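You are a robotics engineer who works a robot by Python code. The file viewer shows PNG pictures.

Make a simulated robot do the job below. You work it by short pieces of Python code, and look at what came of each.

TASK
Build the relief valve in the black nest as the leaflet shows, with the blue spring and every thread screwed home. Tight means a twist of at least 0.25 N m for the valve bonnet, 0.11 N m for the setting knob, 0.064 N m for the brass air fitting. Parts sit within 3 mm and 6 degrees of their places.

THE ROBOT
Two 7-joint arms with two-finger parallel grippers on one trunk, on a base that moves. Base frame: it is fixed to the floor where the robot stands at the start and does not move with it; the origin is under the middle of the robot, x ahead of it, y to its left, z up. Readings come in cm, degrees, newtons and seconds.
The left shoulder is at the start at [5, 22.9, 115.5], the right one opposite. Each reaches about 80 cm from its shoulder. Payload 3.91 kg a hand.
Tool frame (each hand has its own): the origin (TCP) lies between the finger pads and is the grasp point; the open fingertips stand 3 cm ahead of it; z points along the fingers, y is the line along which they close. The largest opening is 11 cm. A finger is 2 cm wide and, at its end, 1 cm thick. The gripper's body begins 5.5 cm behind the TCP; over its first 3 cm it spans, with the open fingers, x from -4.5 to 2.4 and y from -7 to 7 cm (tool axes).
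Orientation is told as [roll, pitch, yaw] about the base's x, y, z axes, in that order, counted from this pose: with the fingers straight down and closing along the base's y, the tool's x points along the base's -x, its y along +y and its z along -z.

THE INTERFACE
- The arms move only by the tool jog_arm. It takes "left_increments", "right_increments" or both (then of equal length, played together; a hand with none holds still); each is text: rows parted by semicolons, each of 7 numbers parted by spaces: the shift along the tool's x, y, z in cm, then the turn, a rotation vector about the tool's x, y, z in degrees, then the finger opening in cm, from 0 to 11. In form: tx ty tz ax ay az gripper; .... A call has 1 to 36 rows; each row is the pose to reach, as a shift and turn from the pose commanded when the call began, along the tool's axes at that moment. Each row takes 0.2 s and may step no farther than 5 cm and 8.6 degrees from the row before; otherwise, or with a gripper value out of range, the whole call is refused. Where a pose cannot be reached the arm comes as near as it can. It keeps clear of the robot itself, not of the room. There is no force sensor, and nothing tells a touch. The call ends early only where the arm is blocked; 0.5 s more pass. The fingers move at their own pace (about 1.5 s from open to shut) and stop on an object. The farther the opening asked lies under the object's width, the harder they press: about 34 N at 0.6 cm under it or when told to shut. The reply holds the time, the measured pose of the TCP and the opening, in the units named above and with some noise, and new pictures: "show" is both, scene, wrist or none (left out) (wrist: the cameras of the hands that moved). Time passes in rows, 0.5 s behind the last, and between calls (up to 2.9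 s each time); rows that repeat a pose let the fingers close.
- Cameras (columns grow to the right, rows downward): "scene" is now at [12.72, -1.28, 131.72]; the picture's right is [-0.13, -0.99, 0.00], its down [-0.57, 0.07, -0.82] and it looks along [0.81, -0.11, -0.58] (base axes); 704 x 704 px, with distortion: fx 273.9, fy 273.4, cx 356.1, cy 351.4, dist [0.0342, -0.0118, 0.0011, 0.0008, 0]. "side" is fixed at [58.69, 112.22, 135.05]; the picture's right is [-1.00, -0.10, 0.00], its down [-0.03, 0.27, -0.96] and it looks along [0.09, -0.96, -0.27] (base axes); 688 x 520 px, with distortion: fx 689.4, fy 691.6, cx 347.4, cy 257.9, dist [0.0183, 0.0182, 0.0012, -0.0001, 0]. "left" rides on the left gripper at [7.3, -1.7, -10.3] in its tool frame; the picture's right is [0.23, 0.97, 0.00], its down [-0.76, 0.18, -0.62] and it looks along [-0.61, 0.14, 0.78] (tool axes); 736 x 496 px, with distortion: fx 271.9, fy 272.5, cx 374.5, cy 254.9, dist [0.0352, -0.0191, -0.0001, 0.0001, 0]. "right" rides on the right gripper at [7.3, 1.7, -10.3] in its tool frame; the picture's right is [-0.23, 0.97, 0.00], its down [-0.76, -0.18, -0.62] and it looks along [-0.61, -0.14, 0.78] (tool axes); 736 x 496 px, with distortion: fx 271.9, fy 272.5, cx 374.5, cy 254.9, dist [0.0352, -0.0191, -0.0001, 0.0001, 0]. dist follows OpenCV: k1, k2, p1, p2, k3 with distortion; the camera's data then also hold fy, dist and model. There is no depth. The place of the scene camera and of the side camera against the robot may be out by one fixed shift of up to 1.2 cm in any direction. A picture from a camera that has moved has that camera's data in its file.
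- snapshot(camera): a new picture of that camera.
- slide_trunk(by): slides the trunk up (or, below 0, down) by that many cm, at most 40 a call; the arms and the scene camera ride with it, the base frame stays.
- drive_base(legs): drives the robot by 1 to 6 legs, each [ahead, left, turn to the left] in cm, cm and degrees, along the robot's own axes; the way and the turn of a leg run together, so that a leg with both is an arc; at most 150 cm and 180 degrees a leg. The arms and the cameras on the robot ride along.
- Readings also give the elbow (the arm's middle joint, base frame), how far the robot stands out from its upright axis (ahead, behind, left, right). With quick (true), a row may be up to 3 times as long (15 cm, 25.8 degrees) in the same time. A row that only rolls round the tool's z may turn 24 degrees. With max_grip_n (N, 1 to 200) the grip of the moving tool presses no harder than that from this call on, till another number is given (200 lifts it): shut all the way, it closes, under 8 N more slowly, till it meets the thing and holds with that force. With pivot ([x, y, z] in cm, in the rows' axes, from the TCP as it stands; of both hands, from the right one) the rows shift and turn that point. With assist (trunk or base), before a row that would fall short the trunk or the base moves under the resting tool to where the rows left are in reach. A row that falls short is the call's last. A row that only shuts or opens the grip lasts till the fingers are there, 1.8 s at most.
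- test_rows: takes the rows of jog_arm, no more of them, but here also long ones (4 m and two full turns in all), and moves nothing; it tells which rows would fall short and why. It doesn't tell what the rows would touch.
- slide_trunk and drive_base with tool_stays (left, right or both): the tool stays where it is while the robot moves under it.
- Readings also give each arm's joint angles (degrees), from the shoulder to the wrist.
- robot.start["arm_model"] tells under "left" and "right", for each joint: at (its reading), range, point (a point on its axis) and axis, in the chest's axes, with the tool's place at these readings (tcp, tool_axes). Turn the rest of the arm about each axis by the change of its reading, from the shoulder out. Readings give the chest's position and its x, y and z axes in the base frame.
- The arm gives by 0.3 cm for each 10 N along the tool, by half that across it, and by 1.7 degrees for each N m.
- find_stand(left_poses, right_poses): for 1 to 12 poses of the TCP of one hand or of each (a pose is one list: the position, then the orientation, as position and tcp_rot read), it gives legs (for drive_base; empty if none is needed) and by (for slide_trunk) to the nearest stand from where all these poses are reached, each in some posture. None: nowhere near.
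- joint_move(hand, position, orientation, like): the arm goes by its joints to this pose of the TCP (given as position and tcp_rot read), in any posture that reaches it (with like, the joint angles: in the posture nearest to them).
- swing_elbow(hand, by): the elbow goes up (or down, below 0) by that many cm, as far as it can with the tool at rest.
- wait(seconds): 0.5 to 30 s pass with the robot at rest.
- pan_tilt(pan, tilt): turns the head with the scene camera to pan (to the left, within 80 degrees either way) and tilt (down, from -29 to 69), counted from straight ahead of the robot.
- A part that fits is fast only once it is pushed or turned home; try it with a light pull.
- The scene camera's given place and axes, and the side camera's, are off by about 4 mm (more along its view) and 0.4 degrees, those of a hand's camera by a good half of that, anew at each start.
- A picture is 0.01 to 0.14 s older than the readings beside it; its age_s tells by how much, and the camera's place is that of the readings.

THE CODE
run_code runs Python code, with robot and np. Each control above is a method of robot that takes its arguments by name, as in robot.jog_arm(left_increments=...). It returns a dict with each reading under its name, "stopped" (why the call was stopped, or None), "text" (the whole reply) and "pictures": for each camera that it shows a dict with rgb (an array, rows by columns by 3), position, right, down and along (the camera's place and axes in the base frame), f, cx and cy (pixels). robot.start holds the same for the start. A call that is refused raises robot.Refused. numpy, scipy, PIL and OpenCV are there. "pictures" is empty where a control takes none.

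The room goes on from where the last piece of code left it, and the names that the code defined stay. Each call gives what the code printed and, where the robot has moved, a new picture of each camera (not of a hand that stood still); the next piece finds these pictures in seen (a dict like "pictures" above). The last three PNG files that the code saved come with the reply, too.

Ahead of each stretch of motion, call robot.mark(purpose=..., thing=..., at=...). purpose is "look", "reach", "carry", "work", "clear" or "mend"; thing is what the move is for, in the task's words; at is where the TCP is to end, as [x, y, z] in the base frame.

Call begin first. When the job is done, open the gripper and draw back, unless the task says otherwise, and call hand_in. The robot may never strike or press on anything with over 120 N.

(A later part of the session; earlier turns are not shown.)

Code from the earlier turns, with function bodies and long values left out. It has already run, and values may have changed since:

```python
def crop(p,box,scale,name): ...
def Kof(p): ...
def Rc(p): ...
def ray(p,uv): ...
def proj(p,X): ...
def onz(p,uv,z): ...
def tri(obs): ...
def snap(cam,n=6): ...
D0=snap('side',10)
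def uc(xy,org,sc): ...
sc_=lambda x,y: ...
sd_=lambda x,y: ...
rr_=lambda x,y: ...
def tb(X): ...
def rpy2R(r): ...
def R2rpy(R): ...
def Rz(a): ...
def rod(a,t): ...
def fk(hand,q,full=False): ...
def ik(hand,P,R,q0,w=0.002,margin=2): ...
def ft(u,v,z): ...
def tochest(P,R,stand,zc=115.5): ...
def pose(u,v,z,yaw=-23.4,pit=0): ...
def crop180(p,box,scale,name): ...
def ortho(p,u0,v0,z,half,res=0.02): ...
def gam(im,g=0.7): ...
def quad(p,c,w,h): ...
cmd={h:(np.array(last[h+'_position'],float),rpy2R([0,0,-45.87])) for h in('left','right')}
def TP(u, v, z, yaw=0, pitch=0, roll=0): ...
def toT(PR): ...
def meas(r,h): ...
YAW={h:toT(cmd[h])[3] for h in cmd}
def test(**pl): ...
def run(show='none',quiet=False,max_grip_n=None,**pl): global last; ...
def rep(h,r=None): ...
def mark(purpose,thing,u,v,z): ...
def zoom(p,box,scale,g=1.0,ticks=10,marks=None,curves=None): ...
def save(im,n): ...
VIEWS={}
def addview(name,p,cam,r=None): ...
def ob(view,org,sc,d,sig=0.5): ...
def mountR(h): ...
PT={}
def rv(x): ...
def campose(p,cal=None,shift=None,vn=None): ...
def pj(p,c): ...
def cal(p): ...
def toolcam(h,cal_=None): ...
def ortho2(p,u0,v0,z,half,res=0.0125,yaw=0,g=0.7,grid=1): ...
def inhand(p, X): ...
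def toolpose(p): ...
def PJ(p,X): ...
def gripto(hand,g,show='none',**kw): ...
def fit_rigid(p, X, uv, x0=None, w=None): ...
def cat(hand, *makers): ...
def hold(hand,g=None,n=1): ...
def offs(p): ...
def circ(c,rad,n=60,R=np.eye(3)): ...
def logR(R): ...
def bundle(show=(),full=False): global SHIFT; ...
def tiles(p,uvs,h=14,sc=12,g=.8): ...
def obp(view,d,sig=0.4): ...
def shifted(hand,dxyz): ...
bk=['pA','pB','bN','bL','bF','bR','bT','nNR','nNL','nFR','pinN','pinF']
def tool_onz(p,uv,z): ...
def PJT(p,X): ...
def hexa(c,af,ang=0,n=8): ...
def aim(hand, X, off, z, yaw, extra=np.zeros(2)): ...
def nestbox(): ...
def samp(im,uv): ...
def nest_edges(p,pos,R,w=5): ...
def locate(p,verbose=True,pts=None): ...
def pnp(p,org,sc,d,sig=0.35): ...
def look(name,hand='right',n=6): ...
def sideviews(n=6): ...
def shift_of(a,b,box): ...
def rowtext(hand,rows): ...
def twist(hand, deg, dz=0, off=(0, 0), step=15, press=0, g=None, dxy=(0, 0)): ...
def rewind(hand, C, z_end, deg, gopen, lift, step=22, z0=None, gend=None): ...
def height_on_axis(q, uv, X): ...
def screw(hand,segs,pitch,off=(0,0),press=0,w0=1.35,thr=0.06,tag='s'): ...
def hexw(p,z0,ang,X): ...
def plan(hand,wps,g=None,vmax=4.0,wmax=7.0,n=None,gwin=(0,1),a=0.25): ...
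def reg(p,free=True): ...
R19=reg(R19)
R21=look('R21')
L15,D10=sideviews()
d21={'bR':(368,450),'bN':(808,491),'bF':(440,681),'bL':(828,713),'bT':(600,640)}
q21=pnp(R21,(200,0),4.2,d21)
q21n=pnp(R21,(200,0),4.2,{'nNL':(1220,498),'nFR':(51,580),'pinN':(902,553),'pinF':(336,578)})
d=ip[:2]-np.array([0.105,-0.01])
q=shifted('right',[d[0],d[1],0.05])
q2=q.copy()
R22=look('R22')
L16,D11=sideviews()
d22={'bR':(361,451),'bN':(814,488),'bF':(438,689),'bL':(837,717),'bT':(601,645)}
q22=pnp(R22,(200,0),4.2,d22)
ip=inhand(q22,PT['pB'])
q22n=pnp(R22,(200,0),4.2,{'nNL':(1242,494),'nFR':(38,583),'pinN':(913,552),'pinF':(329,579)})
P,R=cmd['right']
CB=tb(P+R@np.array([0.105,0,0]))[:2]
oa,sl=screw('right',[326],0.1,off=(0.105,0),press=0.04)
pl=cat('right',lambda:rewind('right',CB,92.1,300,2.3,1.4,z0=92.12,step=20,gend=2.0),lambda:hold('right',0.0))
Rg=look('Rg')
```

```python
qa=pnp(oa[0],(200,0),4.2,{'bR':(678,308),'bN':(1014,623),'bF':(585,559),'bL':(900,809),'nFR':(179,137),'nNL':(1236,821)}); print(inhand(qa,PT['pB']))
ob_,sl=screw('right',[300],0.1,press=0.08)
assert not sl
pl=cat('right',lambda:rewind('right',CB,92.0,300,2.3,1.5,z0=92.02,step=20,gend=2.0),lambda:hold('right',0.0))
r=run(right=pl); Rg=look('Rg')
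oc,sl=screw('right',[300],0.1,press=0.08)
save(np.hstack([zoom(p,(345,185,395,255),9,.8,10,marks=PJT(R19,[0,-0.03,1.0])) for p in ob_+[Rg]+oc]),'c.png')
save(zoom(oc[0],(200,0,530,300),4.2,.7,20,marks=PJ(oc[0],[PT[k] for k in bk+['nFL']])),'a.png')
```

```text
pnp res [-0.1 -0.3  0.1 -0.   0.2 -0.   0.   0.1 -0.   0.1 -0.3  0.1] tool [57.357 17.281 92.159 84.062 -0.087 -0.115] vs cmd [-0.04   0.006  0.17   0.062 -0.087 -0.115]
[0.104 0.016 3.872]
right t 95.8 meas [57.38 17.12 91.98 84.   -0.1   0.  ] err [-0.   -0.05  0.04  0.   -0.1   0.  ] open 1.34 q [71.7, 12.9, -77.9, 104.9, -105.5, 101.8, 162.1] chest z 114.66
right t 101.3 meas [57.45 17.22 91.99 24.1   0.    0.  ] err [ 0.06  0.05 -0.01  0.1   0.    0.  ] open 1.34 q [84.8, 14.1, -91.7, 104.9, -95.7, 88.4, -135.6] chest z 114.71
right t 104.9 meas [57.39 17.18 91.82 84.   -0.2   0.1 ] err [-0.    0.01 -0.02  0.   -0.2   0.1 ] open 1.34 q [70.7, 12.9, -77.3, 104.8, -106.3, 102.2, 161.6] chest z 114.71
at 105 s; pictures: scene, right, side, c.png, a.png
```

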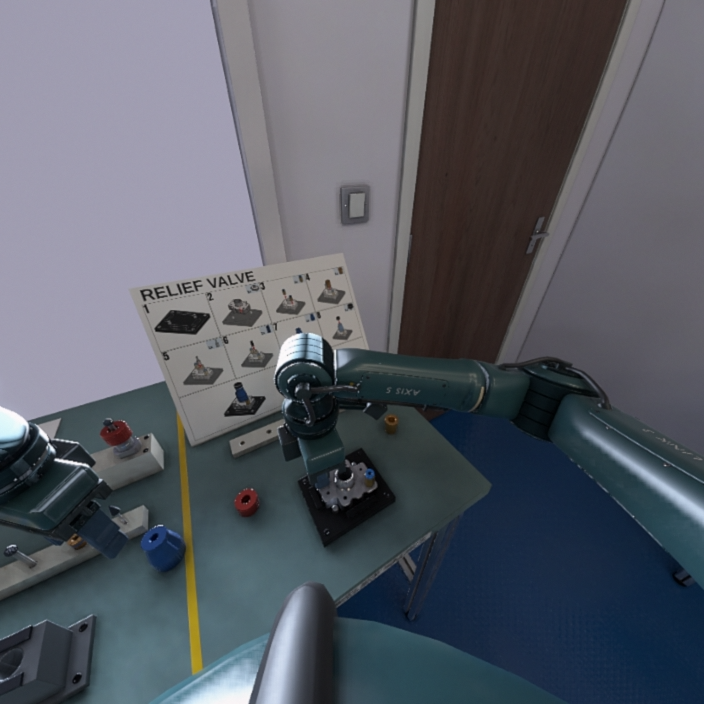

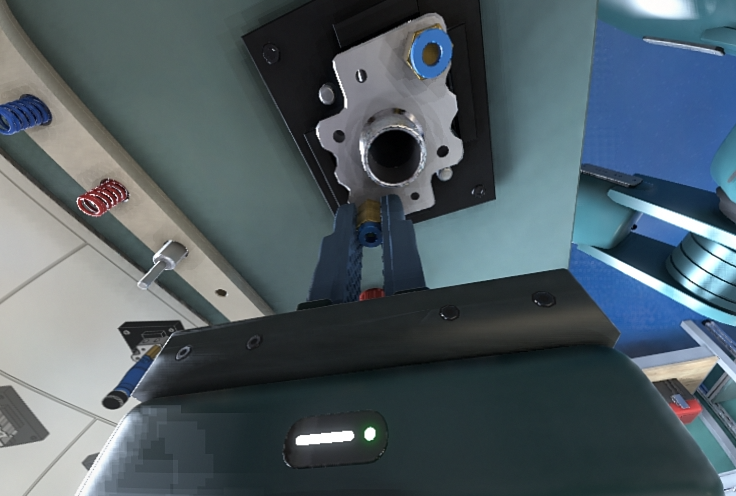

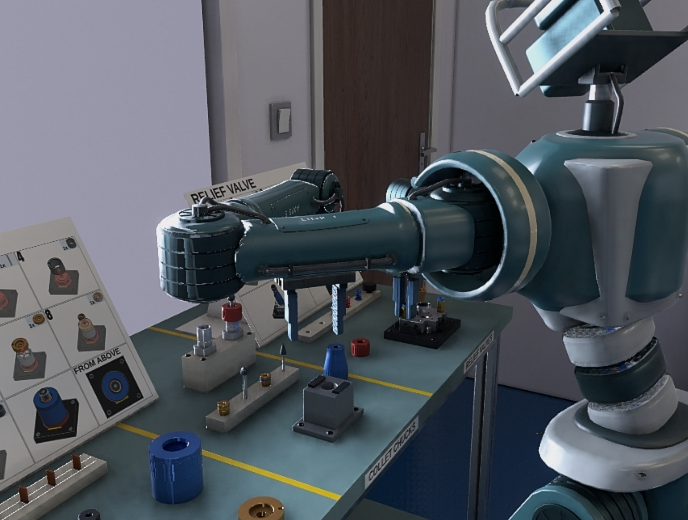

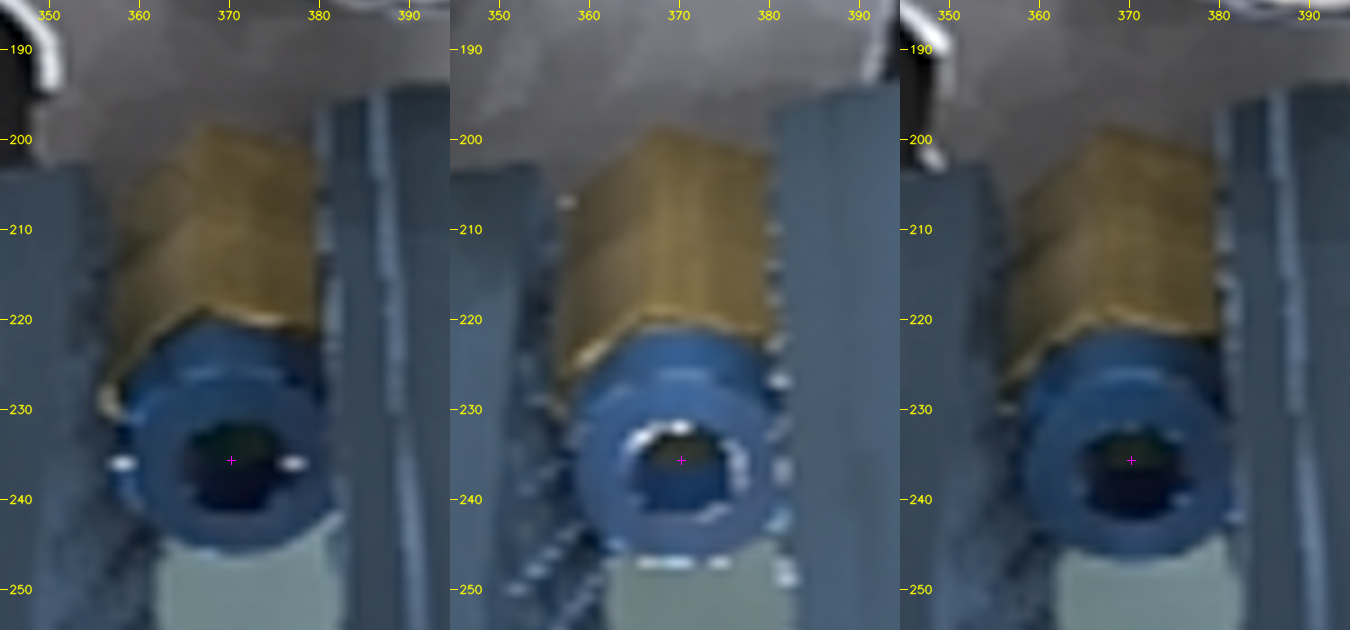

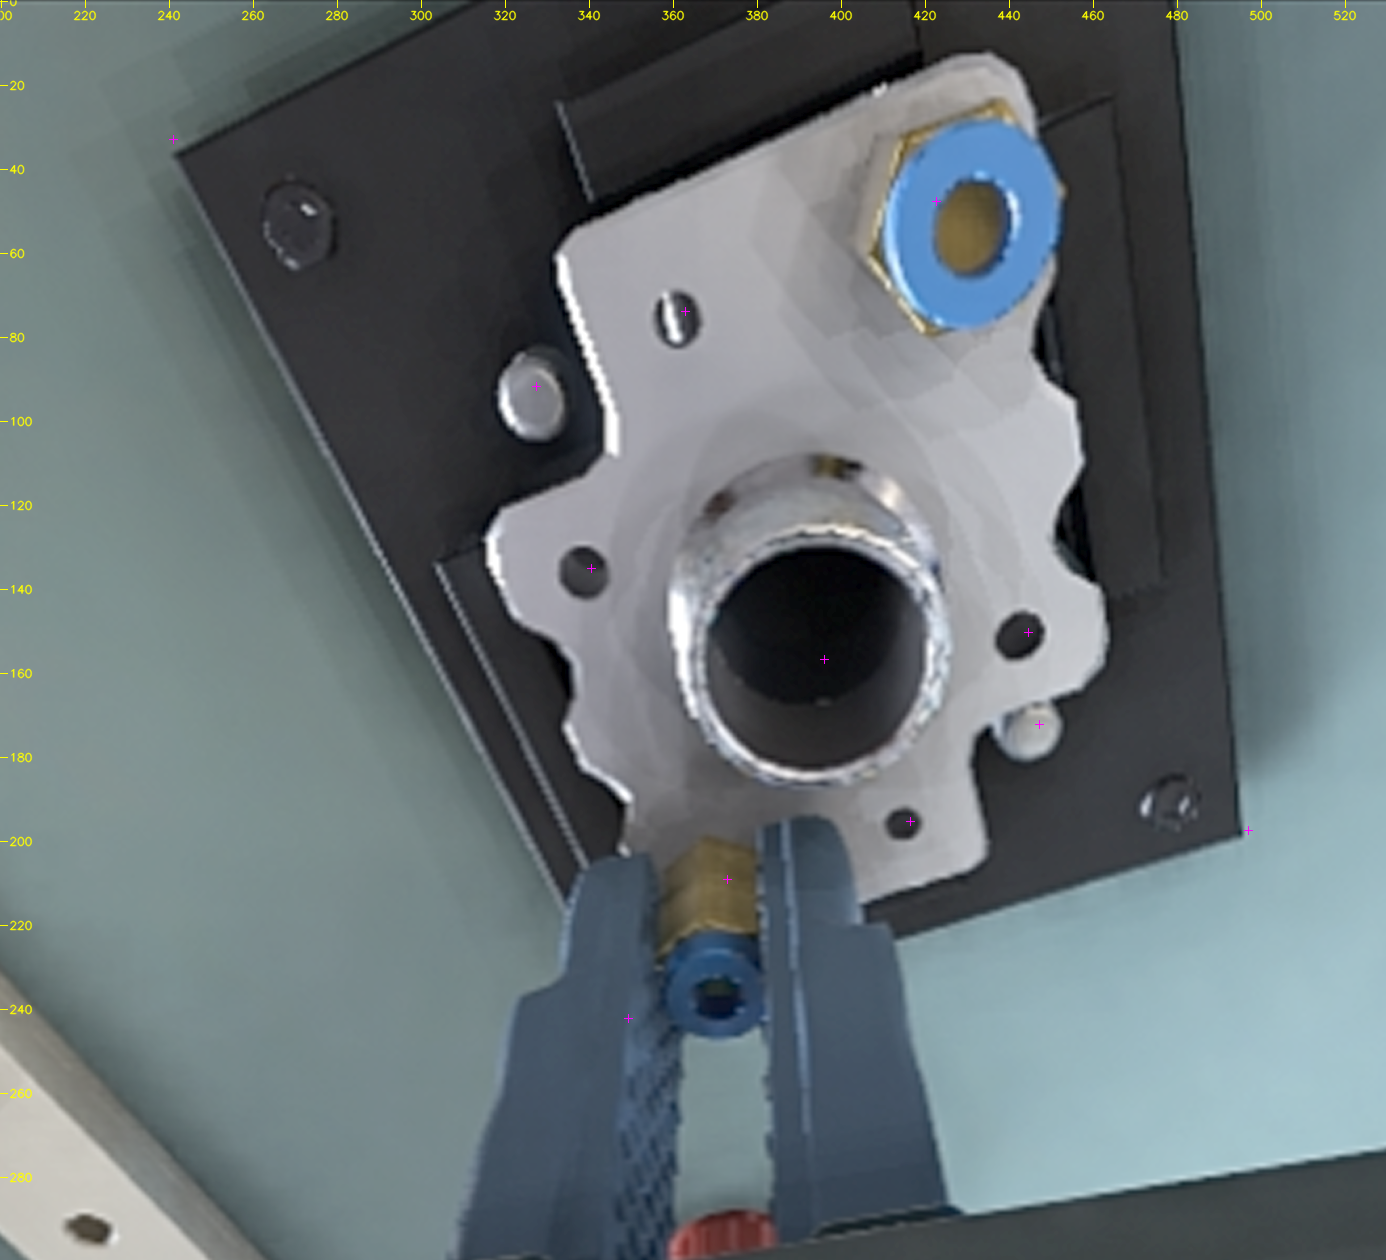

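```python
qc=pnp(oc[0],(200,0),4.2,{'bR':(677,318),'bN':(1020,635),'bF':(583,573),'bL':(903,823),'nFR':(172,155),'nNL':(1244,836)}); print(inhand(qc,PT['pB']),height_on_axis(qc,(370.2,236.9),PT['pB']))
pl=cat('right',lambda:rewind('right',CB,91.92,300,2.3,1.55,z0=91.92,step=20,gend=2.0),lambda:hold('right',0.0))
r=run(right=pl,max_grip_n=18); Rg=look('Rg')
od,sl=screw('right',[165,35,35,35],0.08,press=0.05)
save(np.hstack([zoom(p,(345,185,395,255),7,.8,10) for p in od]),'c.png')
```

```text
pnp res [ 0.2  0.2 -0.1  0.3  0.6  0.1  0.2  0.2 -0.3 -1.7 -0.7 -0.8] tool [57.369 17.199 91.87  83.923 -0.128  0.071] vs cmd [-0.017  0.028  0.033 -0.077 -0.128  0.071]
[0.025 0.023 3.584] (np.float64(91.028), array([1., 0.]))
right t 110.7 meas [57.45 17.2  91.91 24.1  -0.1  -0.  ] err [ 0.07  0.03 -0.01  0.1  -0.1  -0.  ] open 1.33 q [84.6, 14.0, -90.9, 104.7, -95.6, 89.2, -135.8] chest z 114.38
right t 113.1 meas [  57.3    17.09   91.79 -140.9    -0.2    -0.2 ] err [-0.08 -0.08 -0.04  0.1  -0.2  -0.2 ] open 1.41 q [78.6, 14.0, -84.9, 104.8, -99.9, 95.1, 28.3] chest z 114.38
right t 114.0 meas [  57.43   17.15   91.85 -176.      0.      0.1 ] err [ 0.05 -0.02  0.02 -0.    0.    0.1 ] open 1.44 q [76.8, 13.7, -83.1, 104.8, -101.5, 96.7, 63.2] chest z 114.39
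slip/stop
at 114 s; pictures: scene, right, side, c.png
```

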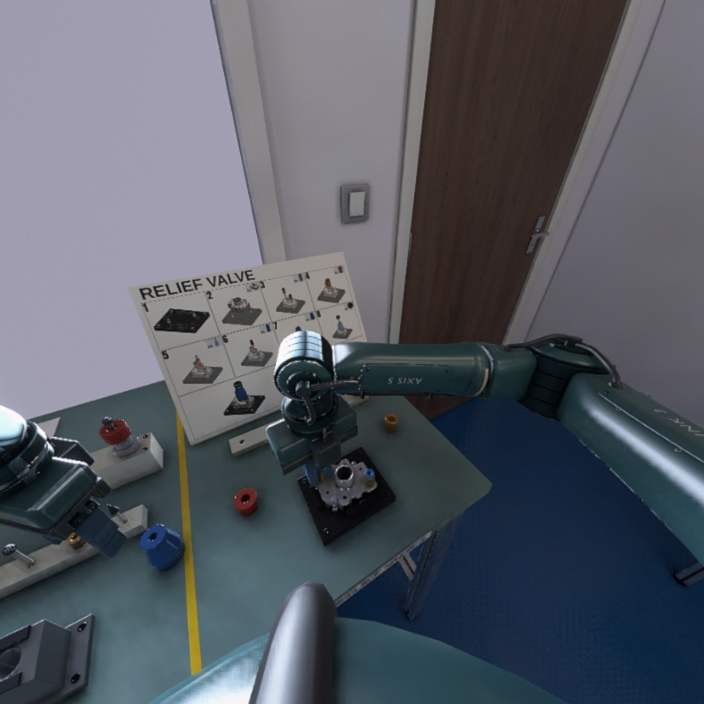

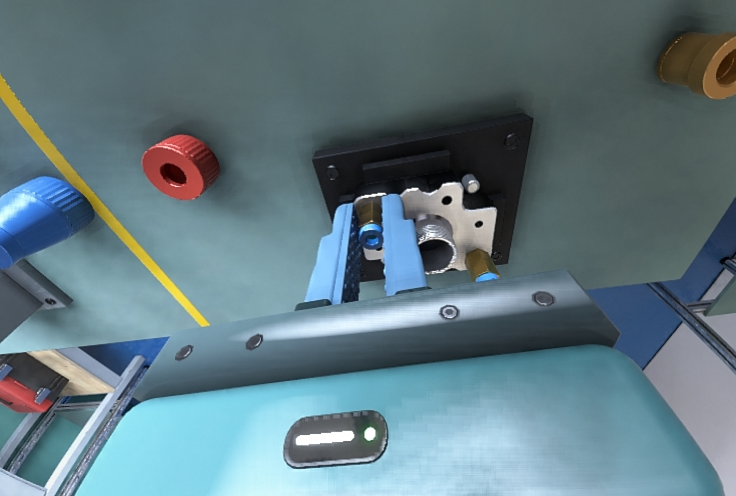

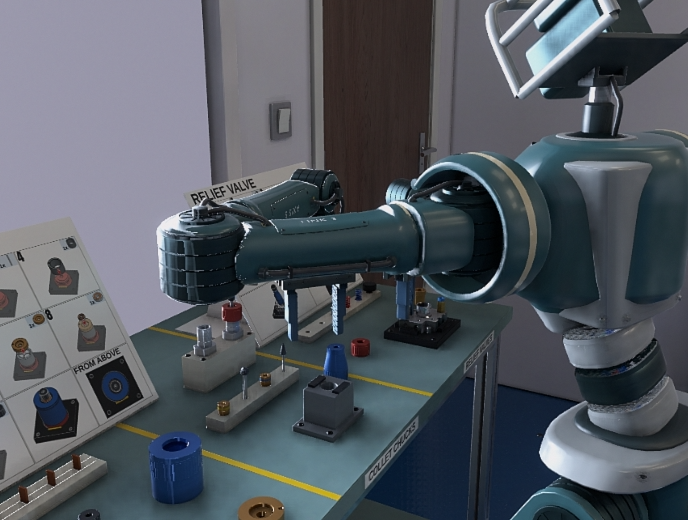

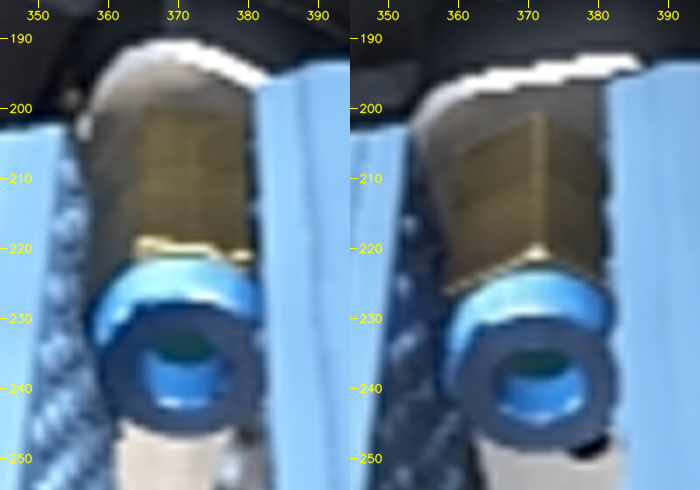

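```python
def cyl(p,X,prof,n=70):
    return [PJ(p,circ([X[0],X[1],z],rad,n)) for z,rad in prof]
sx=PT['seat']; print(tb(sx))
prof=[(sx[2],1.38),(sx[2],.75),(sx[2]-.5,1.38),(84.68,1.15)]
ims=[]
for p in(VIEWS['R11'],VIEWS['R9'],VIEWS['R10']):
    c=PJ(p,sx-[0,0,1.5])[0].round(); ims.append(zoom(p,(c[0]-62,c[1]-55,c[0]+62,c[1]+55),4,.7,20,curves=cyl(p,sx,prof)))
ims2=[]
for p in(VIEWS['R11'],VIEWS['R9'],VIEWS['R10']):
    c=PJ(p,sx-[0,0,1.5])[0].round(); ims2.append(zoom(p,(c[0]-62,c[1]-55,c[0]+62,c[1]+55),4,.7,20))
save(np.vstack([np.hstack(ims),np.hstack(ims2)]),'a.png')
bx=PT['bT']; p=VIEWS['R10']; c=PJ(p,bx)[0].round()
save(np.hstack([zoom(p,(c[0]-45,c[1]-55,c[0]+45,c[1]+45),8,.7,20,curves=cyl(p,bx,[(bx[2],1.45),(bx[2],1.2),(PT['pA'][2],1.55)])),zoom(D0,(405,278,435,311.34),24,.6,10)[:800]]),'b.png')
```

```text
[61.812  0.253 87.912]
Traceback (most recent call last):
  File "code54", line 14, in <module>
    save(np.hstack([zoom(p,(c[0]-45,c[1]-55,c[0]+45,c[1]+45),8,.7,20,curves=cyl(p,bx,[(bx[2],1.45),(bx[2],1.2),(PT['pA'][2],1.55)])),zoom(D0,(405,278,435,311.34),24,.6,10)[:800]]),'b.png')
         ~~~~~~~~~^^^^^^^^^^^^^^^^^^^^^^^^^^^^^^^^^^^^^^^^^^^^^^^^^^^^^^^^^^^^^^^^^^^^^^^^^^^^^^^^^^^^^^^^^^^^^^^^^^^^^^^^^^^^^^^^^^^^^^^^^^^^^^^^^^^^^^^^^^^^^^^^^^^^^^^^^^^^^^^^^
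ValueError: all the input array dimensions except for the concatenation axis must match exactly, but along dimension 0, the array at index 0 has size 800 and the array at index 1 has size 792
at 114 s; pictures: a.png
```

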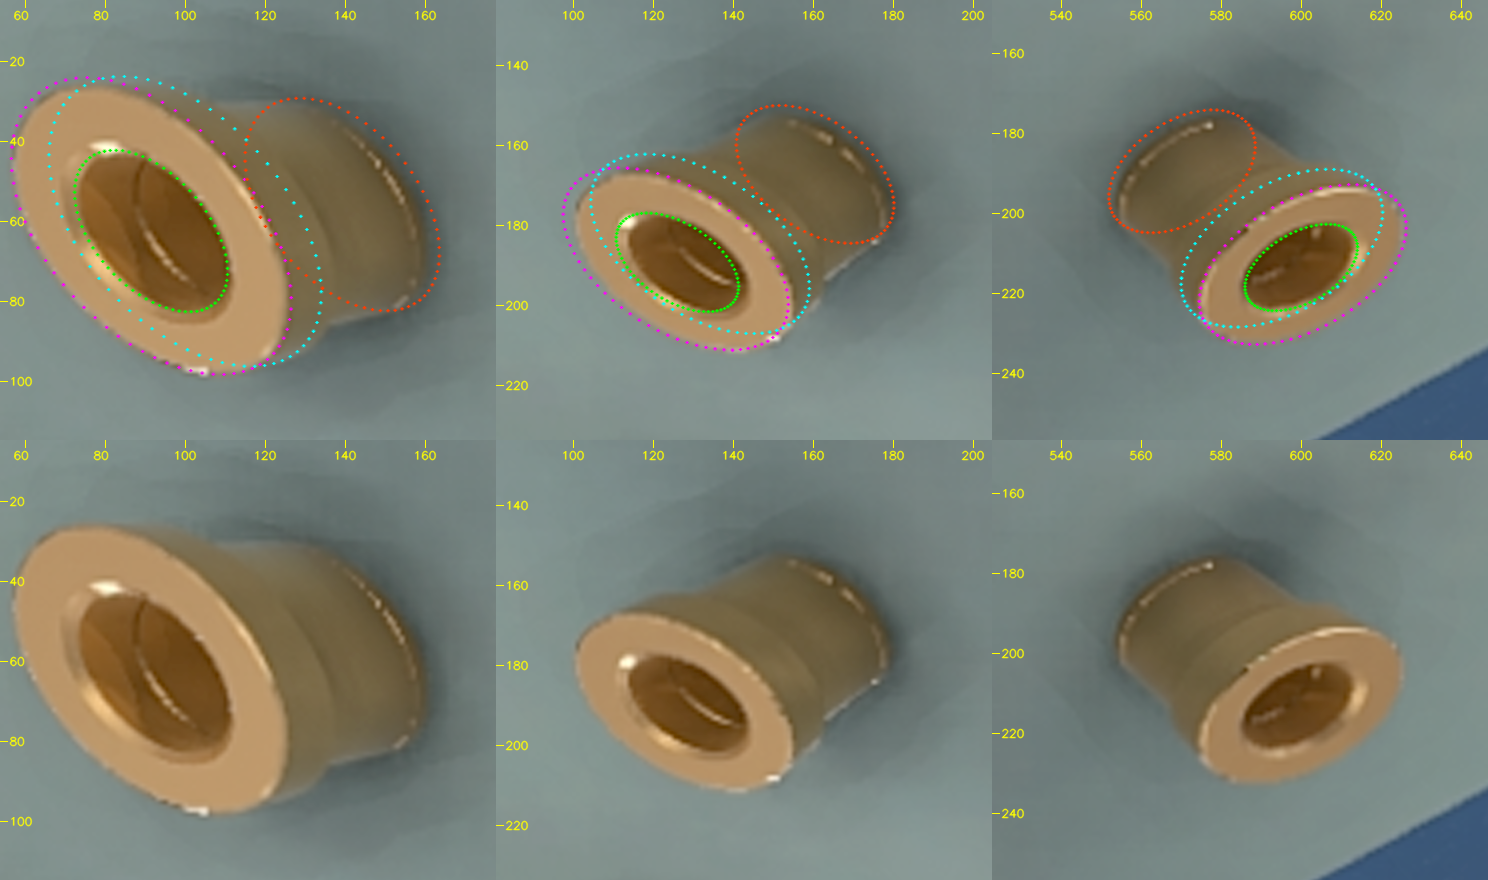

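```python
q=toT(cmd['right']); y=YAW['right']; s_=tb(PT['seat']); print(y)
pl=cat('right',lambda:hold('right',2.3),lambda:plan('right',[(q[0],q[1],94.6,y+3),(58.5,13,96.5,y+18),(61.4,2.2,95.2,-132),(s_[0],s_[1]-.03,93.0,-125)],g=3.9,gwin=(0.25,0.8),vmax=3.0,wmax=7,a=0.2))
t=test(right=pl); assert 'every row' in t['text']
mark('reach','valve seat',s_[0],s_[1],90.35)
r=run(right=pl)
R23=look('R23')
prof=[(sx[2],1.33),(sx[2],.83),(sx[2]-.72,1.33),(84.68,1.15)]
save(zoom(R23,(320,140,430,250),10,.7,10,curves=cyl(R23,sx,prof)),'a.png')
save(zoom(R23,(0,60,330,330),4,.7,20,marks=PJ(R23,[PT[k] for k in bk+['nFL']])),'b.png')
p=VIEWS['R10']; c=PJ(p,bx)[0].round()
save(zoom(p,(c[0]-45,c[1]-55,c[0]+45,c[1]+45),10,.7,20,curves=cyl(p,bx,[(bx[2],1.45),(bx[2],1.2),(PT['pA'][2],1.55)])),'c.png')
```

```text
-176.0
every row is in reach
right t 116.8 meas [  61.87    0.23   93.04 -125.      0.1    -0.2 ] err [ 0.06  0.01  0.04  0.    0.1  -0.2 ] open 3.94 q [79.8, 32.6, -80.7, 95.5, -98.0, 94.6, -15.7] chest z 114.38
at 117 s; pictures: scene, right, side, a.png, b.png, c.png
```

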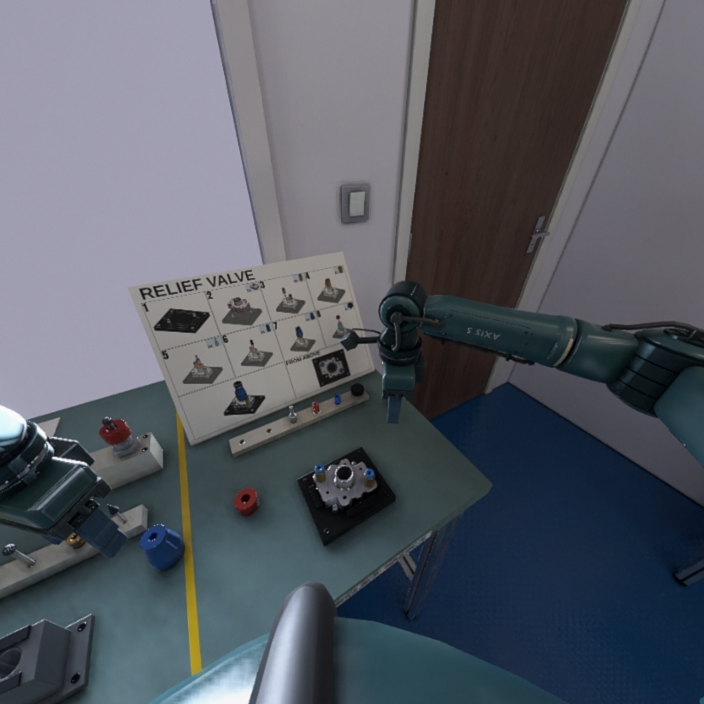

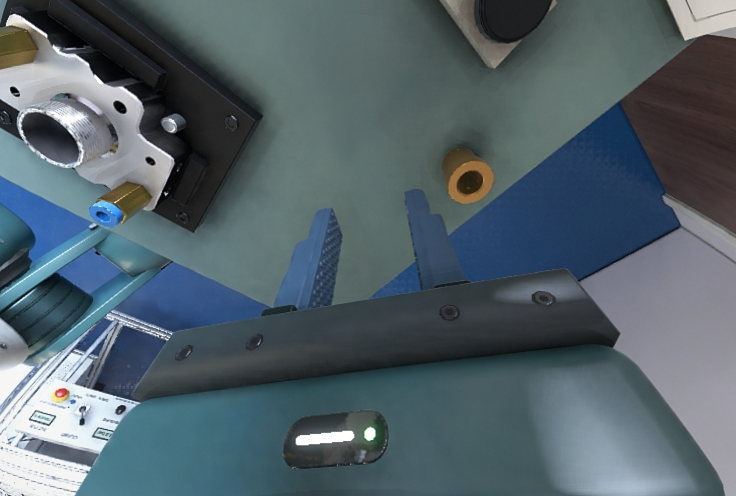

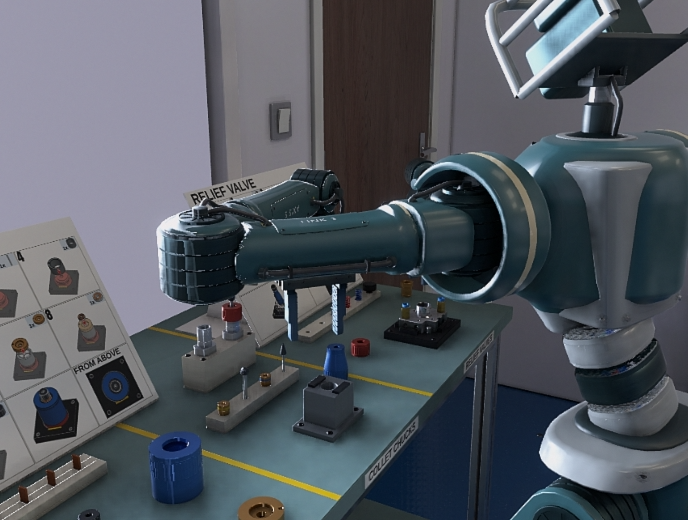

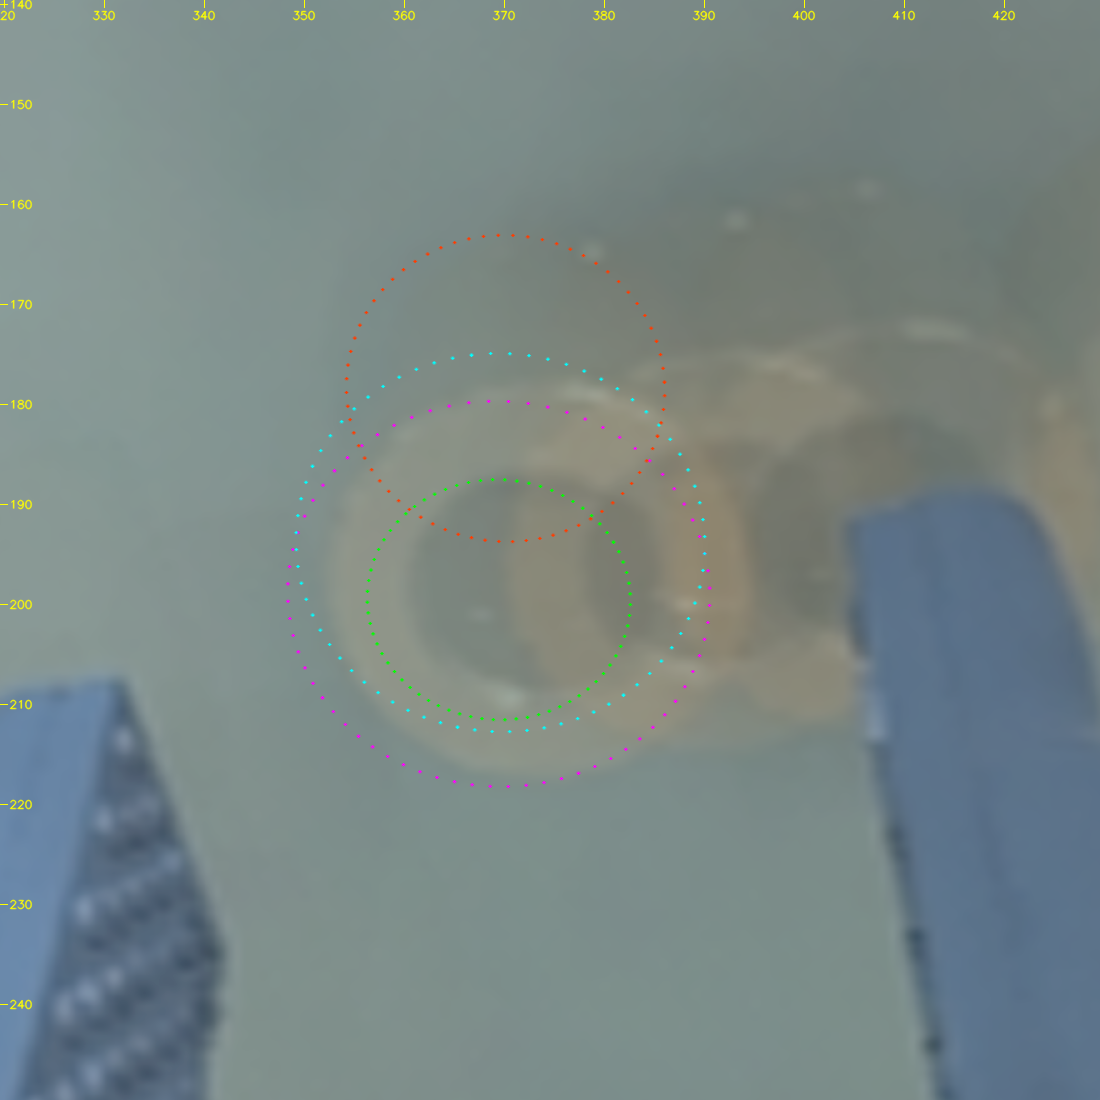

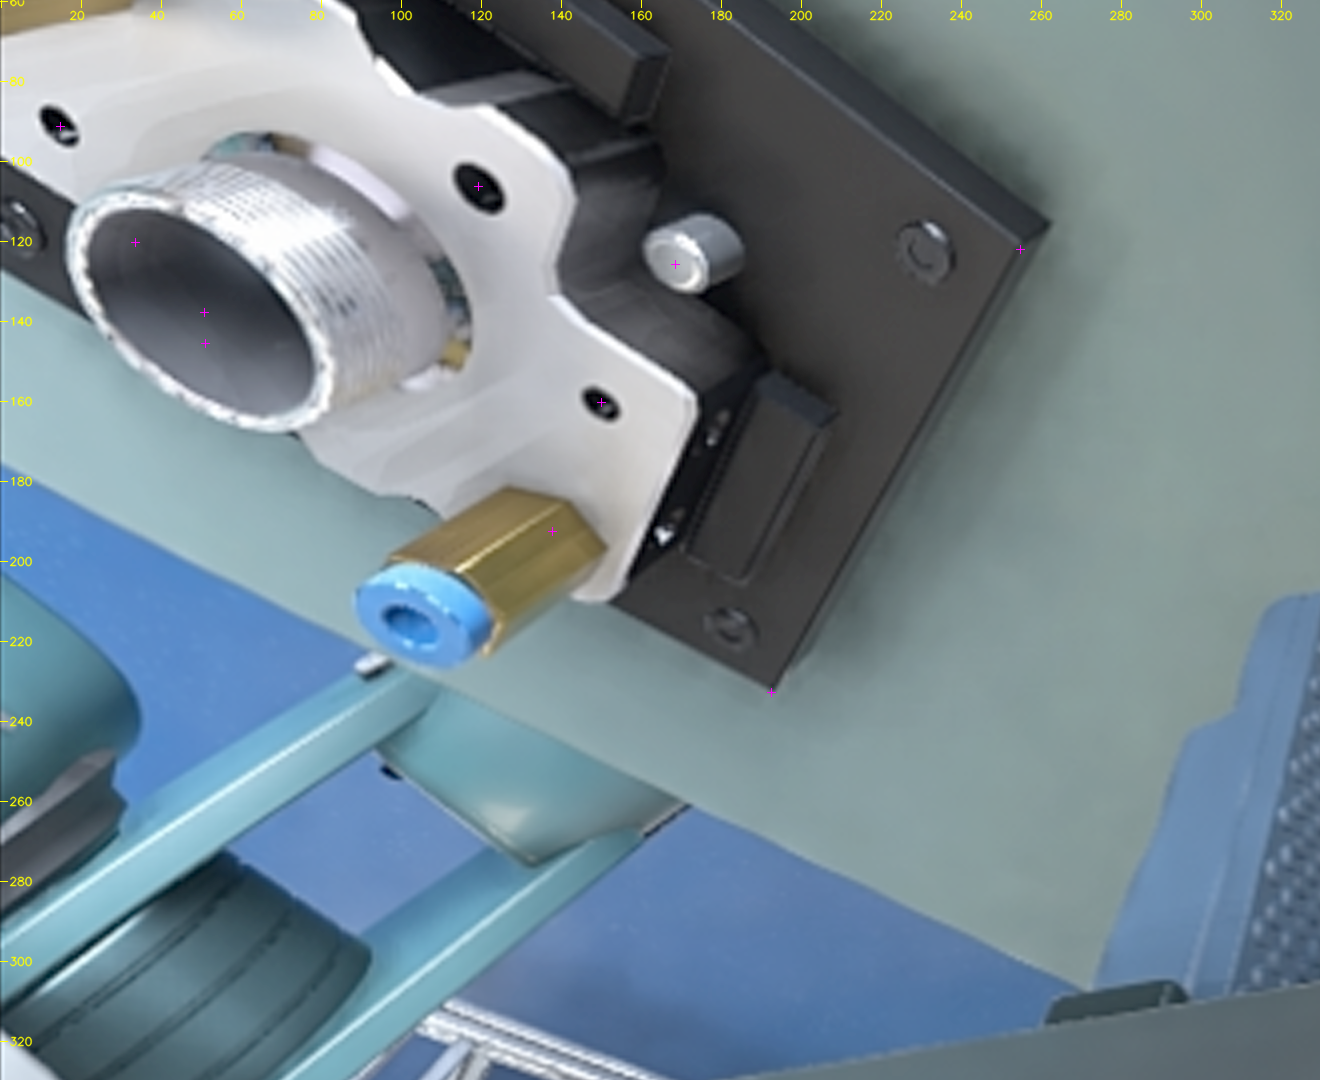

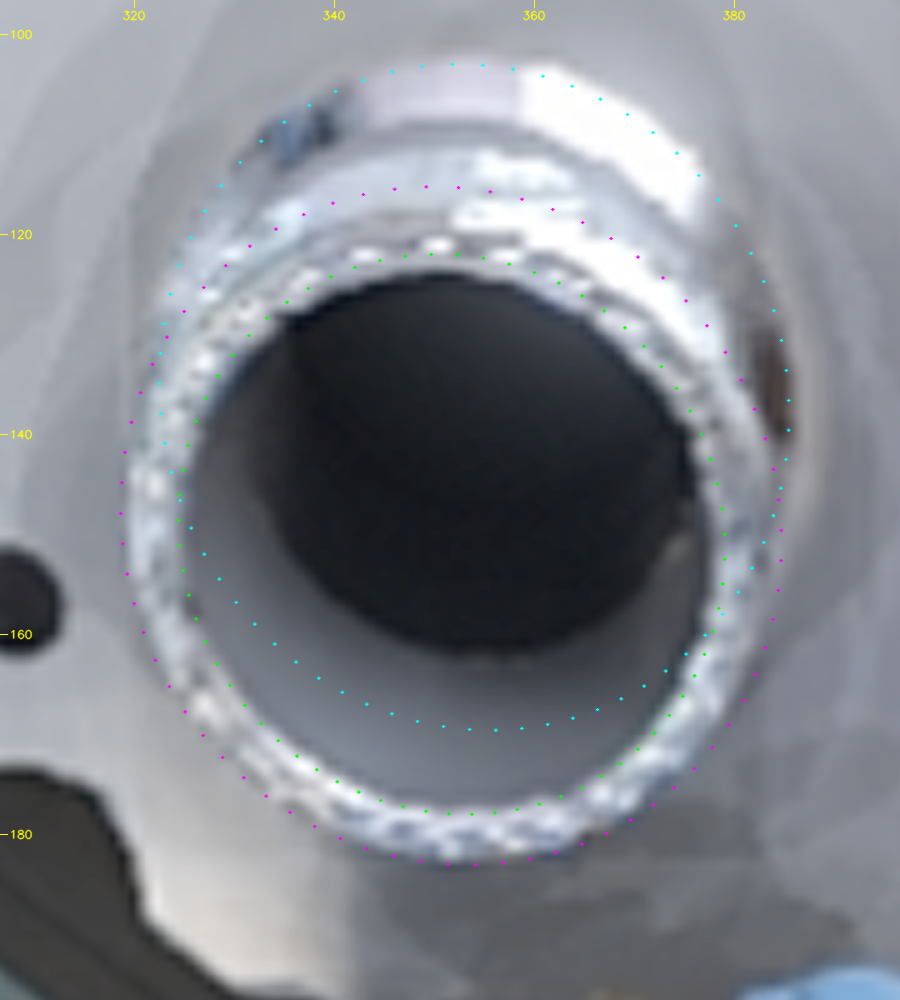

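```python
save(np.hstack([zoom(a,(330,120,530,240),1.25,.8,0) for a in R23['all']]),'a.png')
print([a['age_s'] for a in R23['all']])
R24=look('R24',n=8)
save(np.hstack([zoom(a,(400,110,560,240),1.2,.8,0) for a in R24['all']]),'b.png')
print(shift_of({'rgbf':R24['all'][0]['rgb'].astype(np.float32)},{'rgbf':R24['all'][-1]['rgb'].astype(np.float32)},(435,140,500,210)))
X=onz(cal(R24),(470,182),sx[2]); print(tb(X))
save(zoom(R24,(420,125,520,225),10,.7,10,curves=cyl(R24,X,prof)),'c.png')
```

```text
[0.038, 0.022, 0.039, 0.022, 0.039, 0.032]
[ 0.001 -0.004  1.   ]
[66.731 -3.484 87.912]
at 117 s; pictures: a.png, b.png, c.png
```

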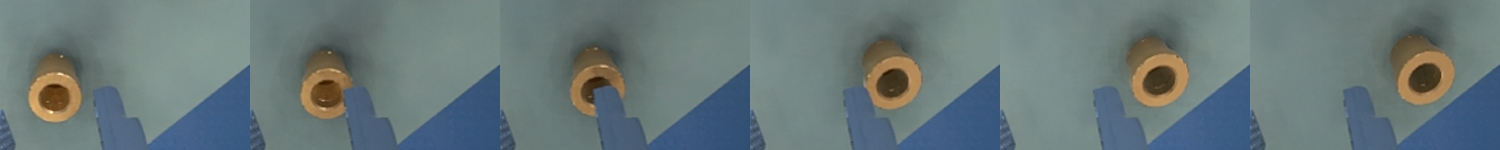

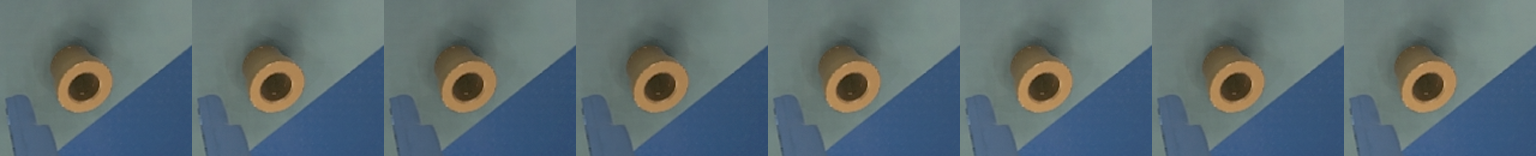

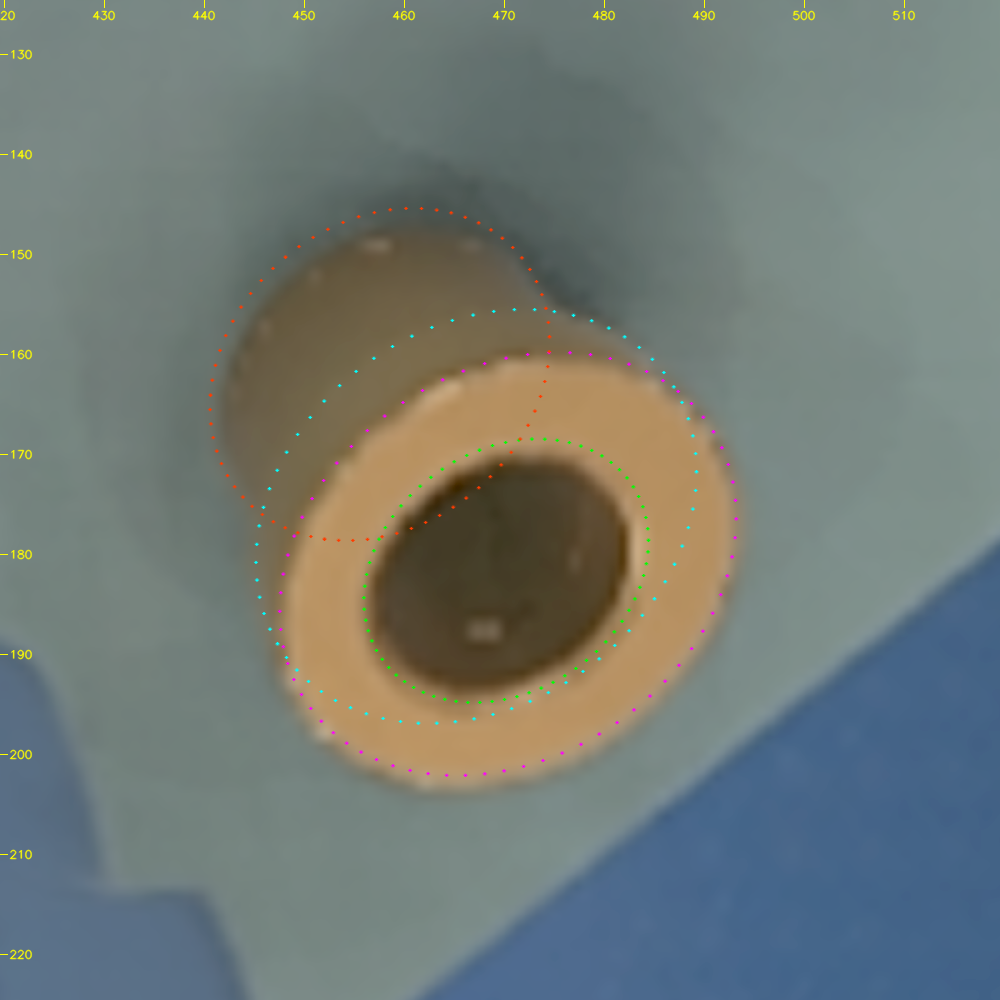

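```python
q24=pnp(R24,(0,60),4,{'nFR':(1021,243),'nNR':(777,690),'pinF':(675,261),'bR':(601,403),'bF':(479,188)})
X=onz(cal(q24),(470.2,182.7),sx[2]); PT['seat2']=X; s_=tb(X); print(s_)
o=offs(q24)
mark('reach','valve seat',s_[0],s_[1],90.35)
pl=plan('right',[(s_[0]-.5,s_[1]+.35,92.6,-125),(s_[0]-o[0],s_[1]-o[1],91.6,-125),(s_[0]-o[0],s_[1]-o[1],90.35,-125)],vmax=1.6,g=3.7)
t=test(right=pl); assert 'every row' in t['text']
r=run(right=pl)
R25=look('R25')
zt=toT(cmd['right'])[2]-sx[2]
def cylT(p,c,prof,n=70): return [PJT(p,circ([c[0],c[1],z],rad,n)) for z,rad in prof]
save(zoom(R25,(320,160,430,270),10,.7,10,curves=cylT(R25,(0,-.02),[(zt,1.35),(zt,.83),(zt+.72,1.35),(zt+3.22,1.12)])),'a.png')
```

```text
pnp res [-0.1  0.9 -1.1  0.2  0.2  0.3  0.3 -0.5 -0.1 -0.8] tool [  61.997    0.261   93.136 -125.009    0.101   -0.172] vs cmd [ 0.185  0.038  0.136 -0.009  0.101 -0.172]
[66.658 -3.546 87.912]
every row is in reach
right t 119.1 meas [  66.49   -3.5    91.11 -125.2     0.      0.7 ] err [ 0.02  0.08  0.76 -0.2   0.    0.7 ] open 3.65 q [79.4, 28.7, -81.6, 80.3, -100.3, 91.5, -26.7] chest z 114.46
at 119 s; pictures: scene, right, side, a.png
```

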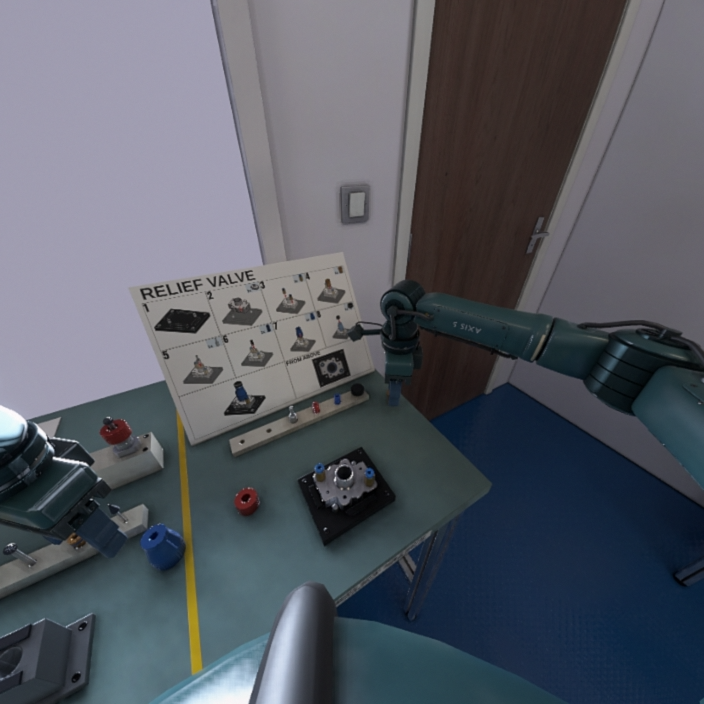

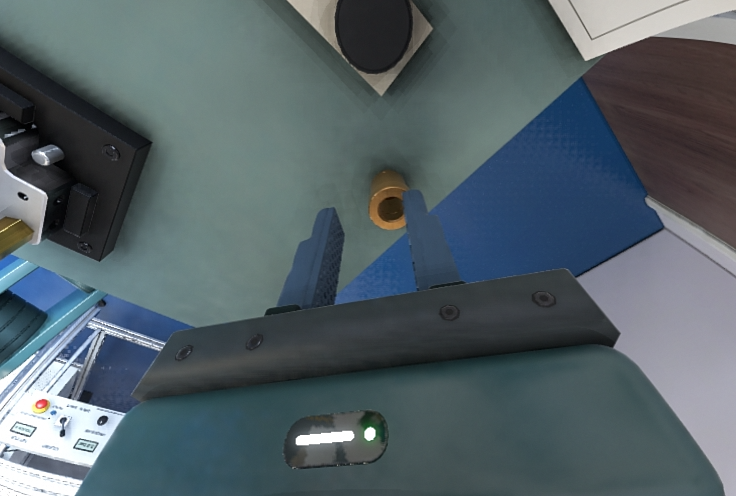

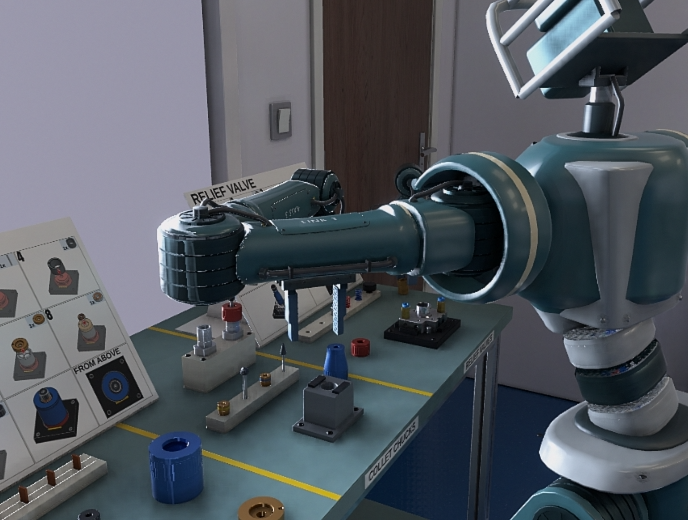

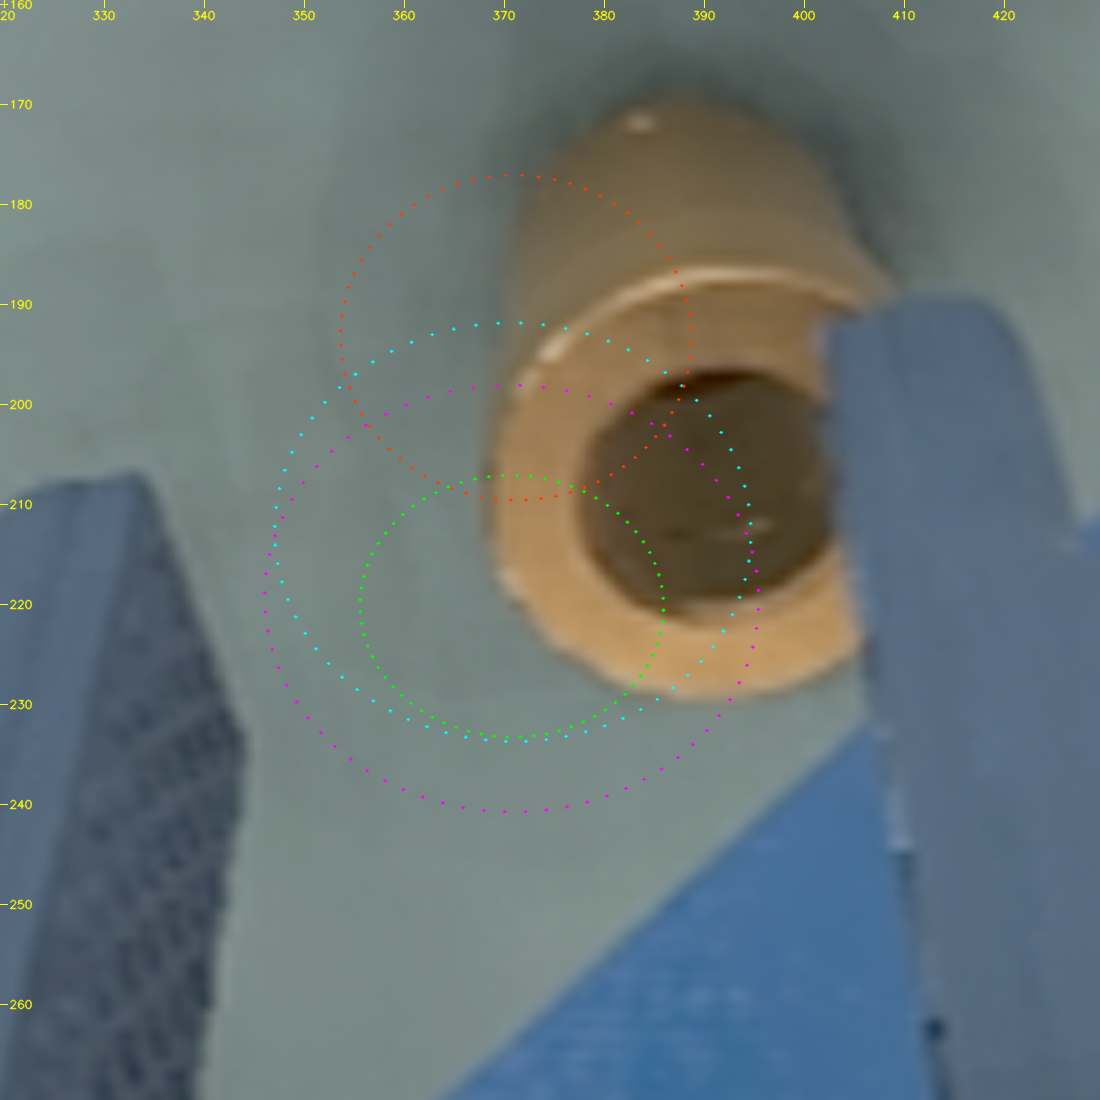

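```python
X=tool_onz(R25,(391.3,208.6),3.05); print(X)
q=toT(cmd['right']); mark('mend','valve seat',q[0],q[1],92.0)
r=run(right=plan('right',[(q[0],q[1],92.0,-125)],n=4,g=4.0),show='wrist')
a=dict(r['pictures']['right']); a['rgbf']=a['rgb'].astype(np.float32)
R26=look('R26',n=8)
print(shift_of(a,{'rgbf':R26['all'][-1]['rgb'].astype(np.float32)},(365,165,400,225)))
save(np.hstack([zoom(x,(340,140,440,240),2,.8,0) for x in [a]+R26['all'][::2]+[R26['all'][-1]]]),'b.png')
save(zoom(R26,(330,140,440,250),10,.7,10),'a.png')
```

```text
[0.125 1.184 3.05 ]
right t 120.4 meas [  66.41   -3.58   92.08 -125.1    -0.2     0.2 ] err [-0.06  0.01  0.08 -0.1  -0.2   0.2 ] open 4.03 q [80.2, 28.9, -81.1, 80.6, -99.4, 92.7, -26.5] chest z 114.41
[-0.03 -0.01  1.  ]
at 120 s; pictures: scene, right, side, b.png, a.png
```

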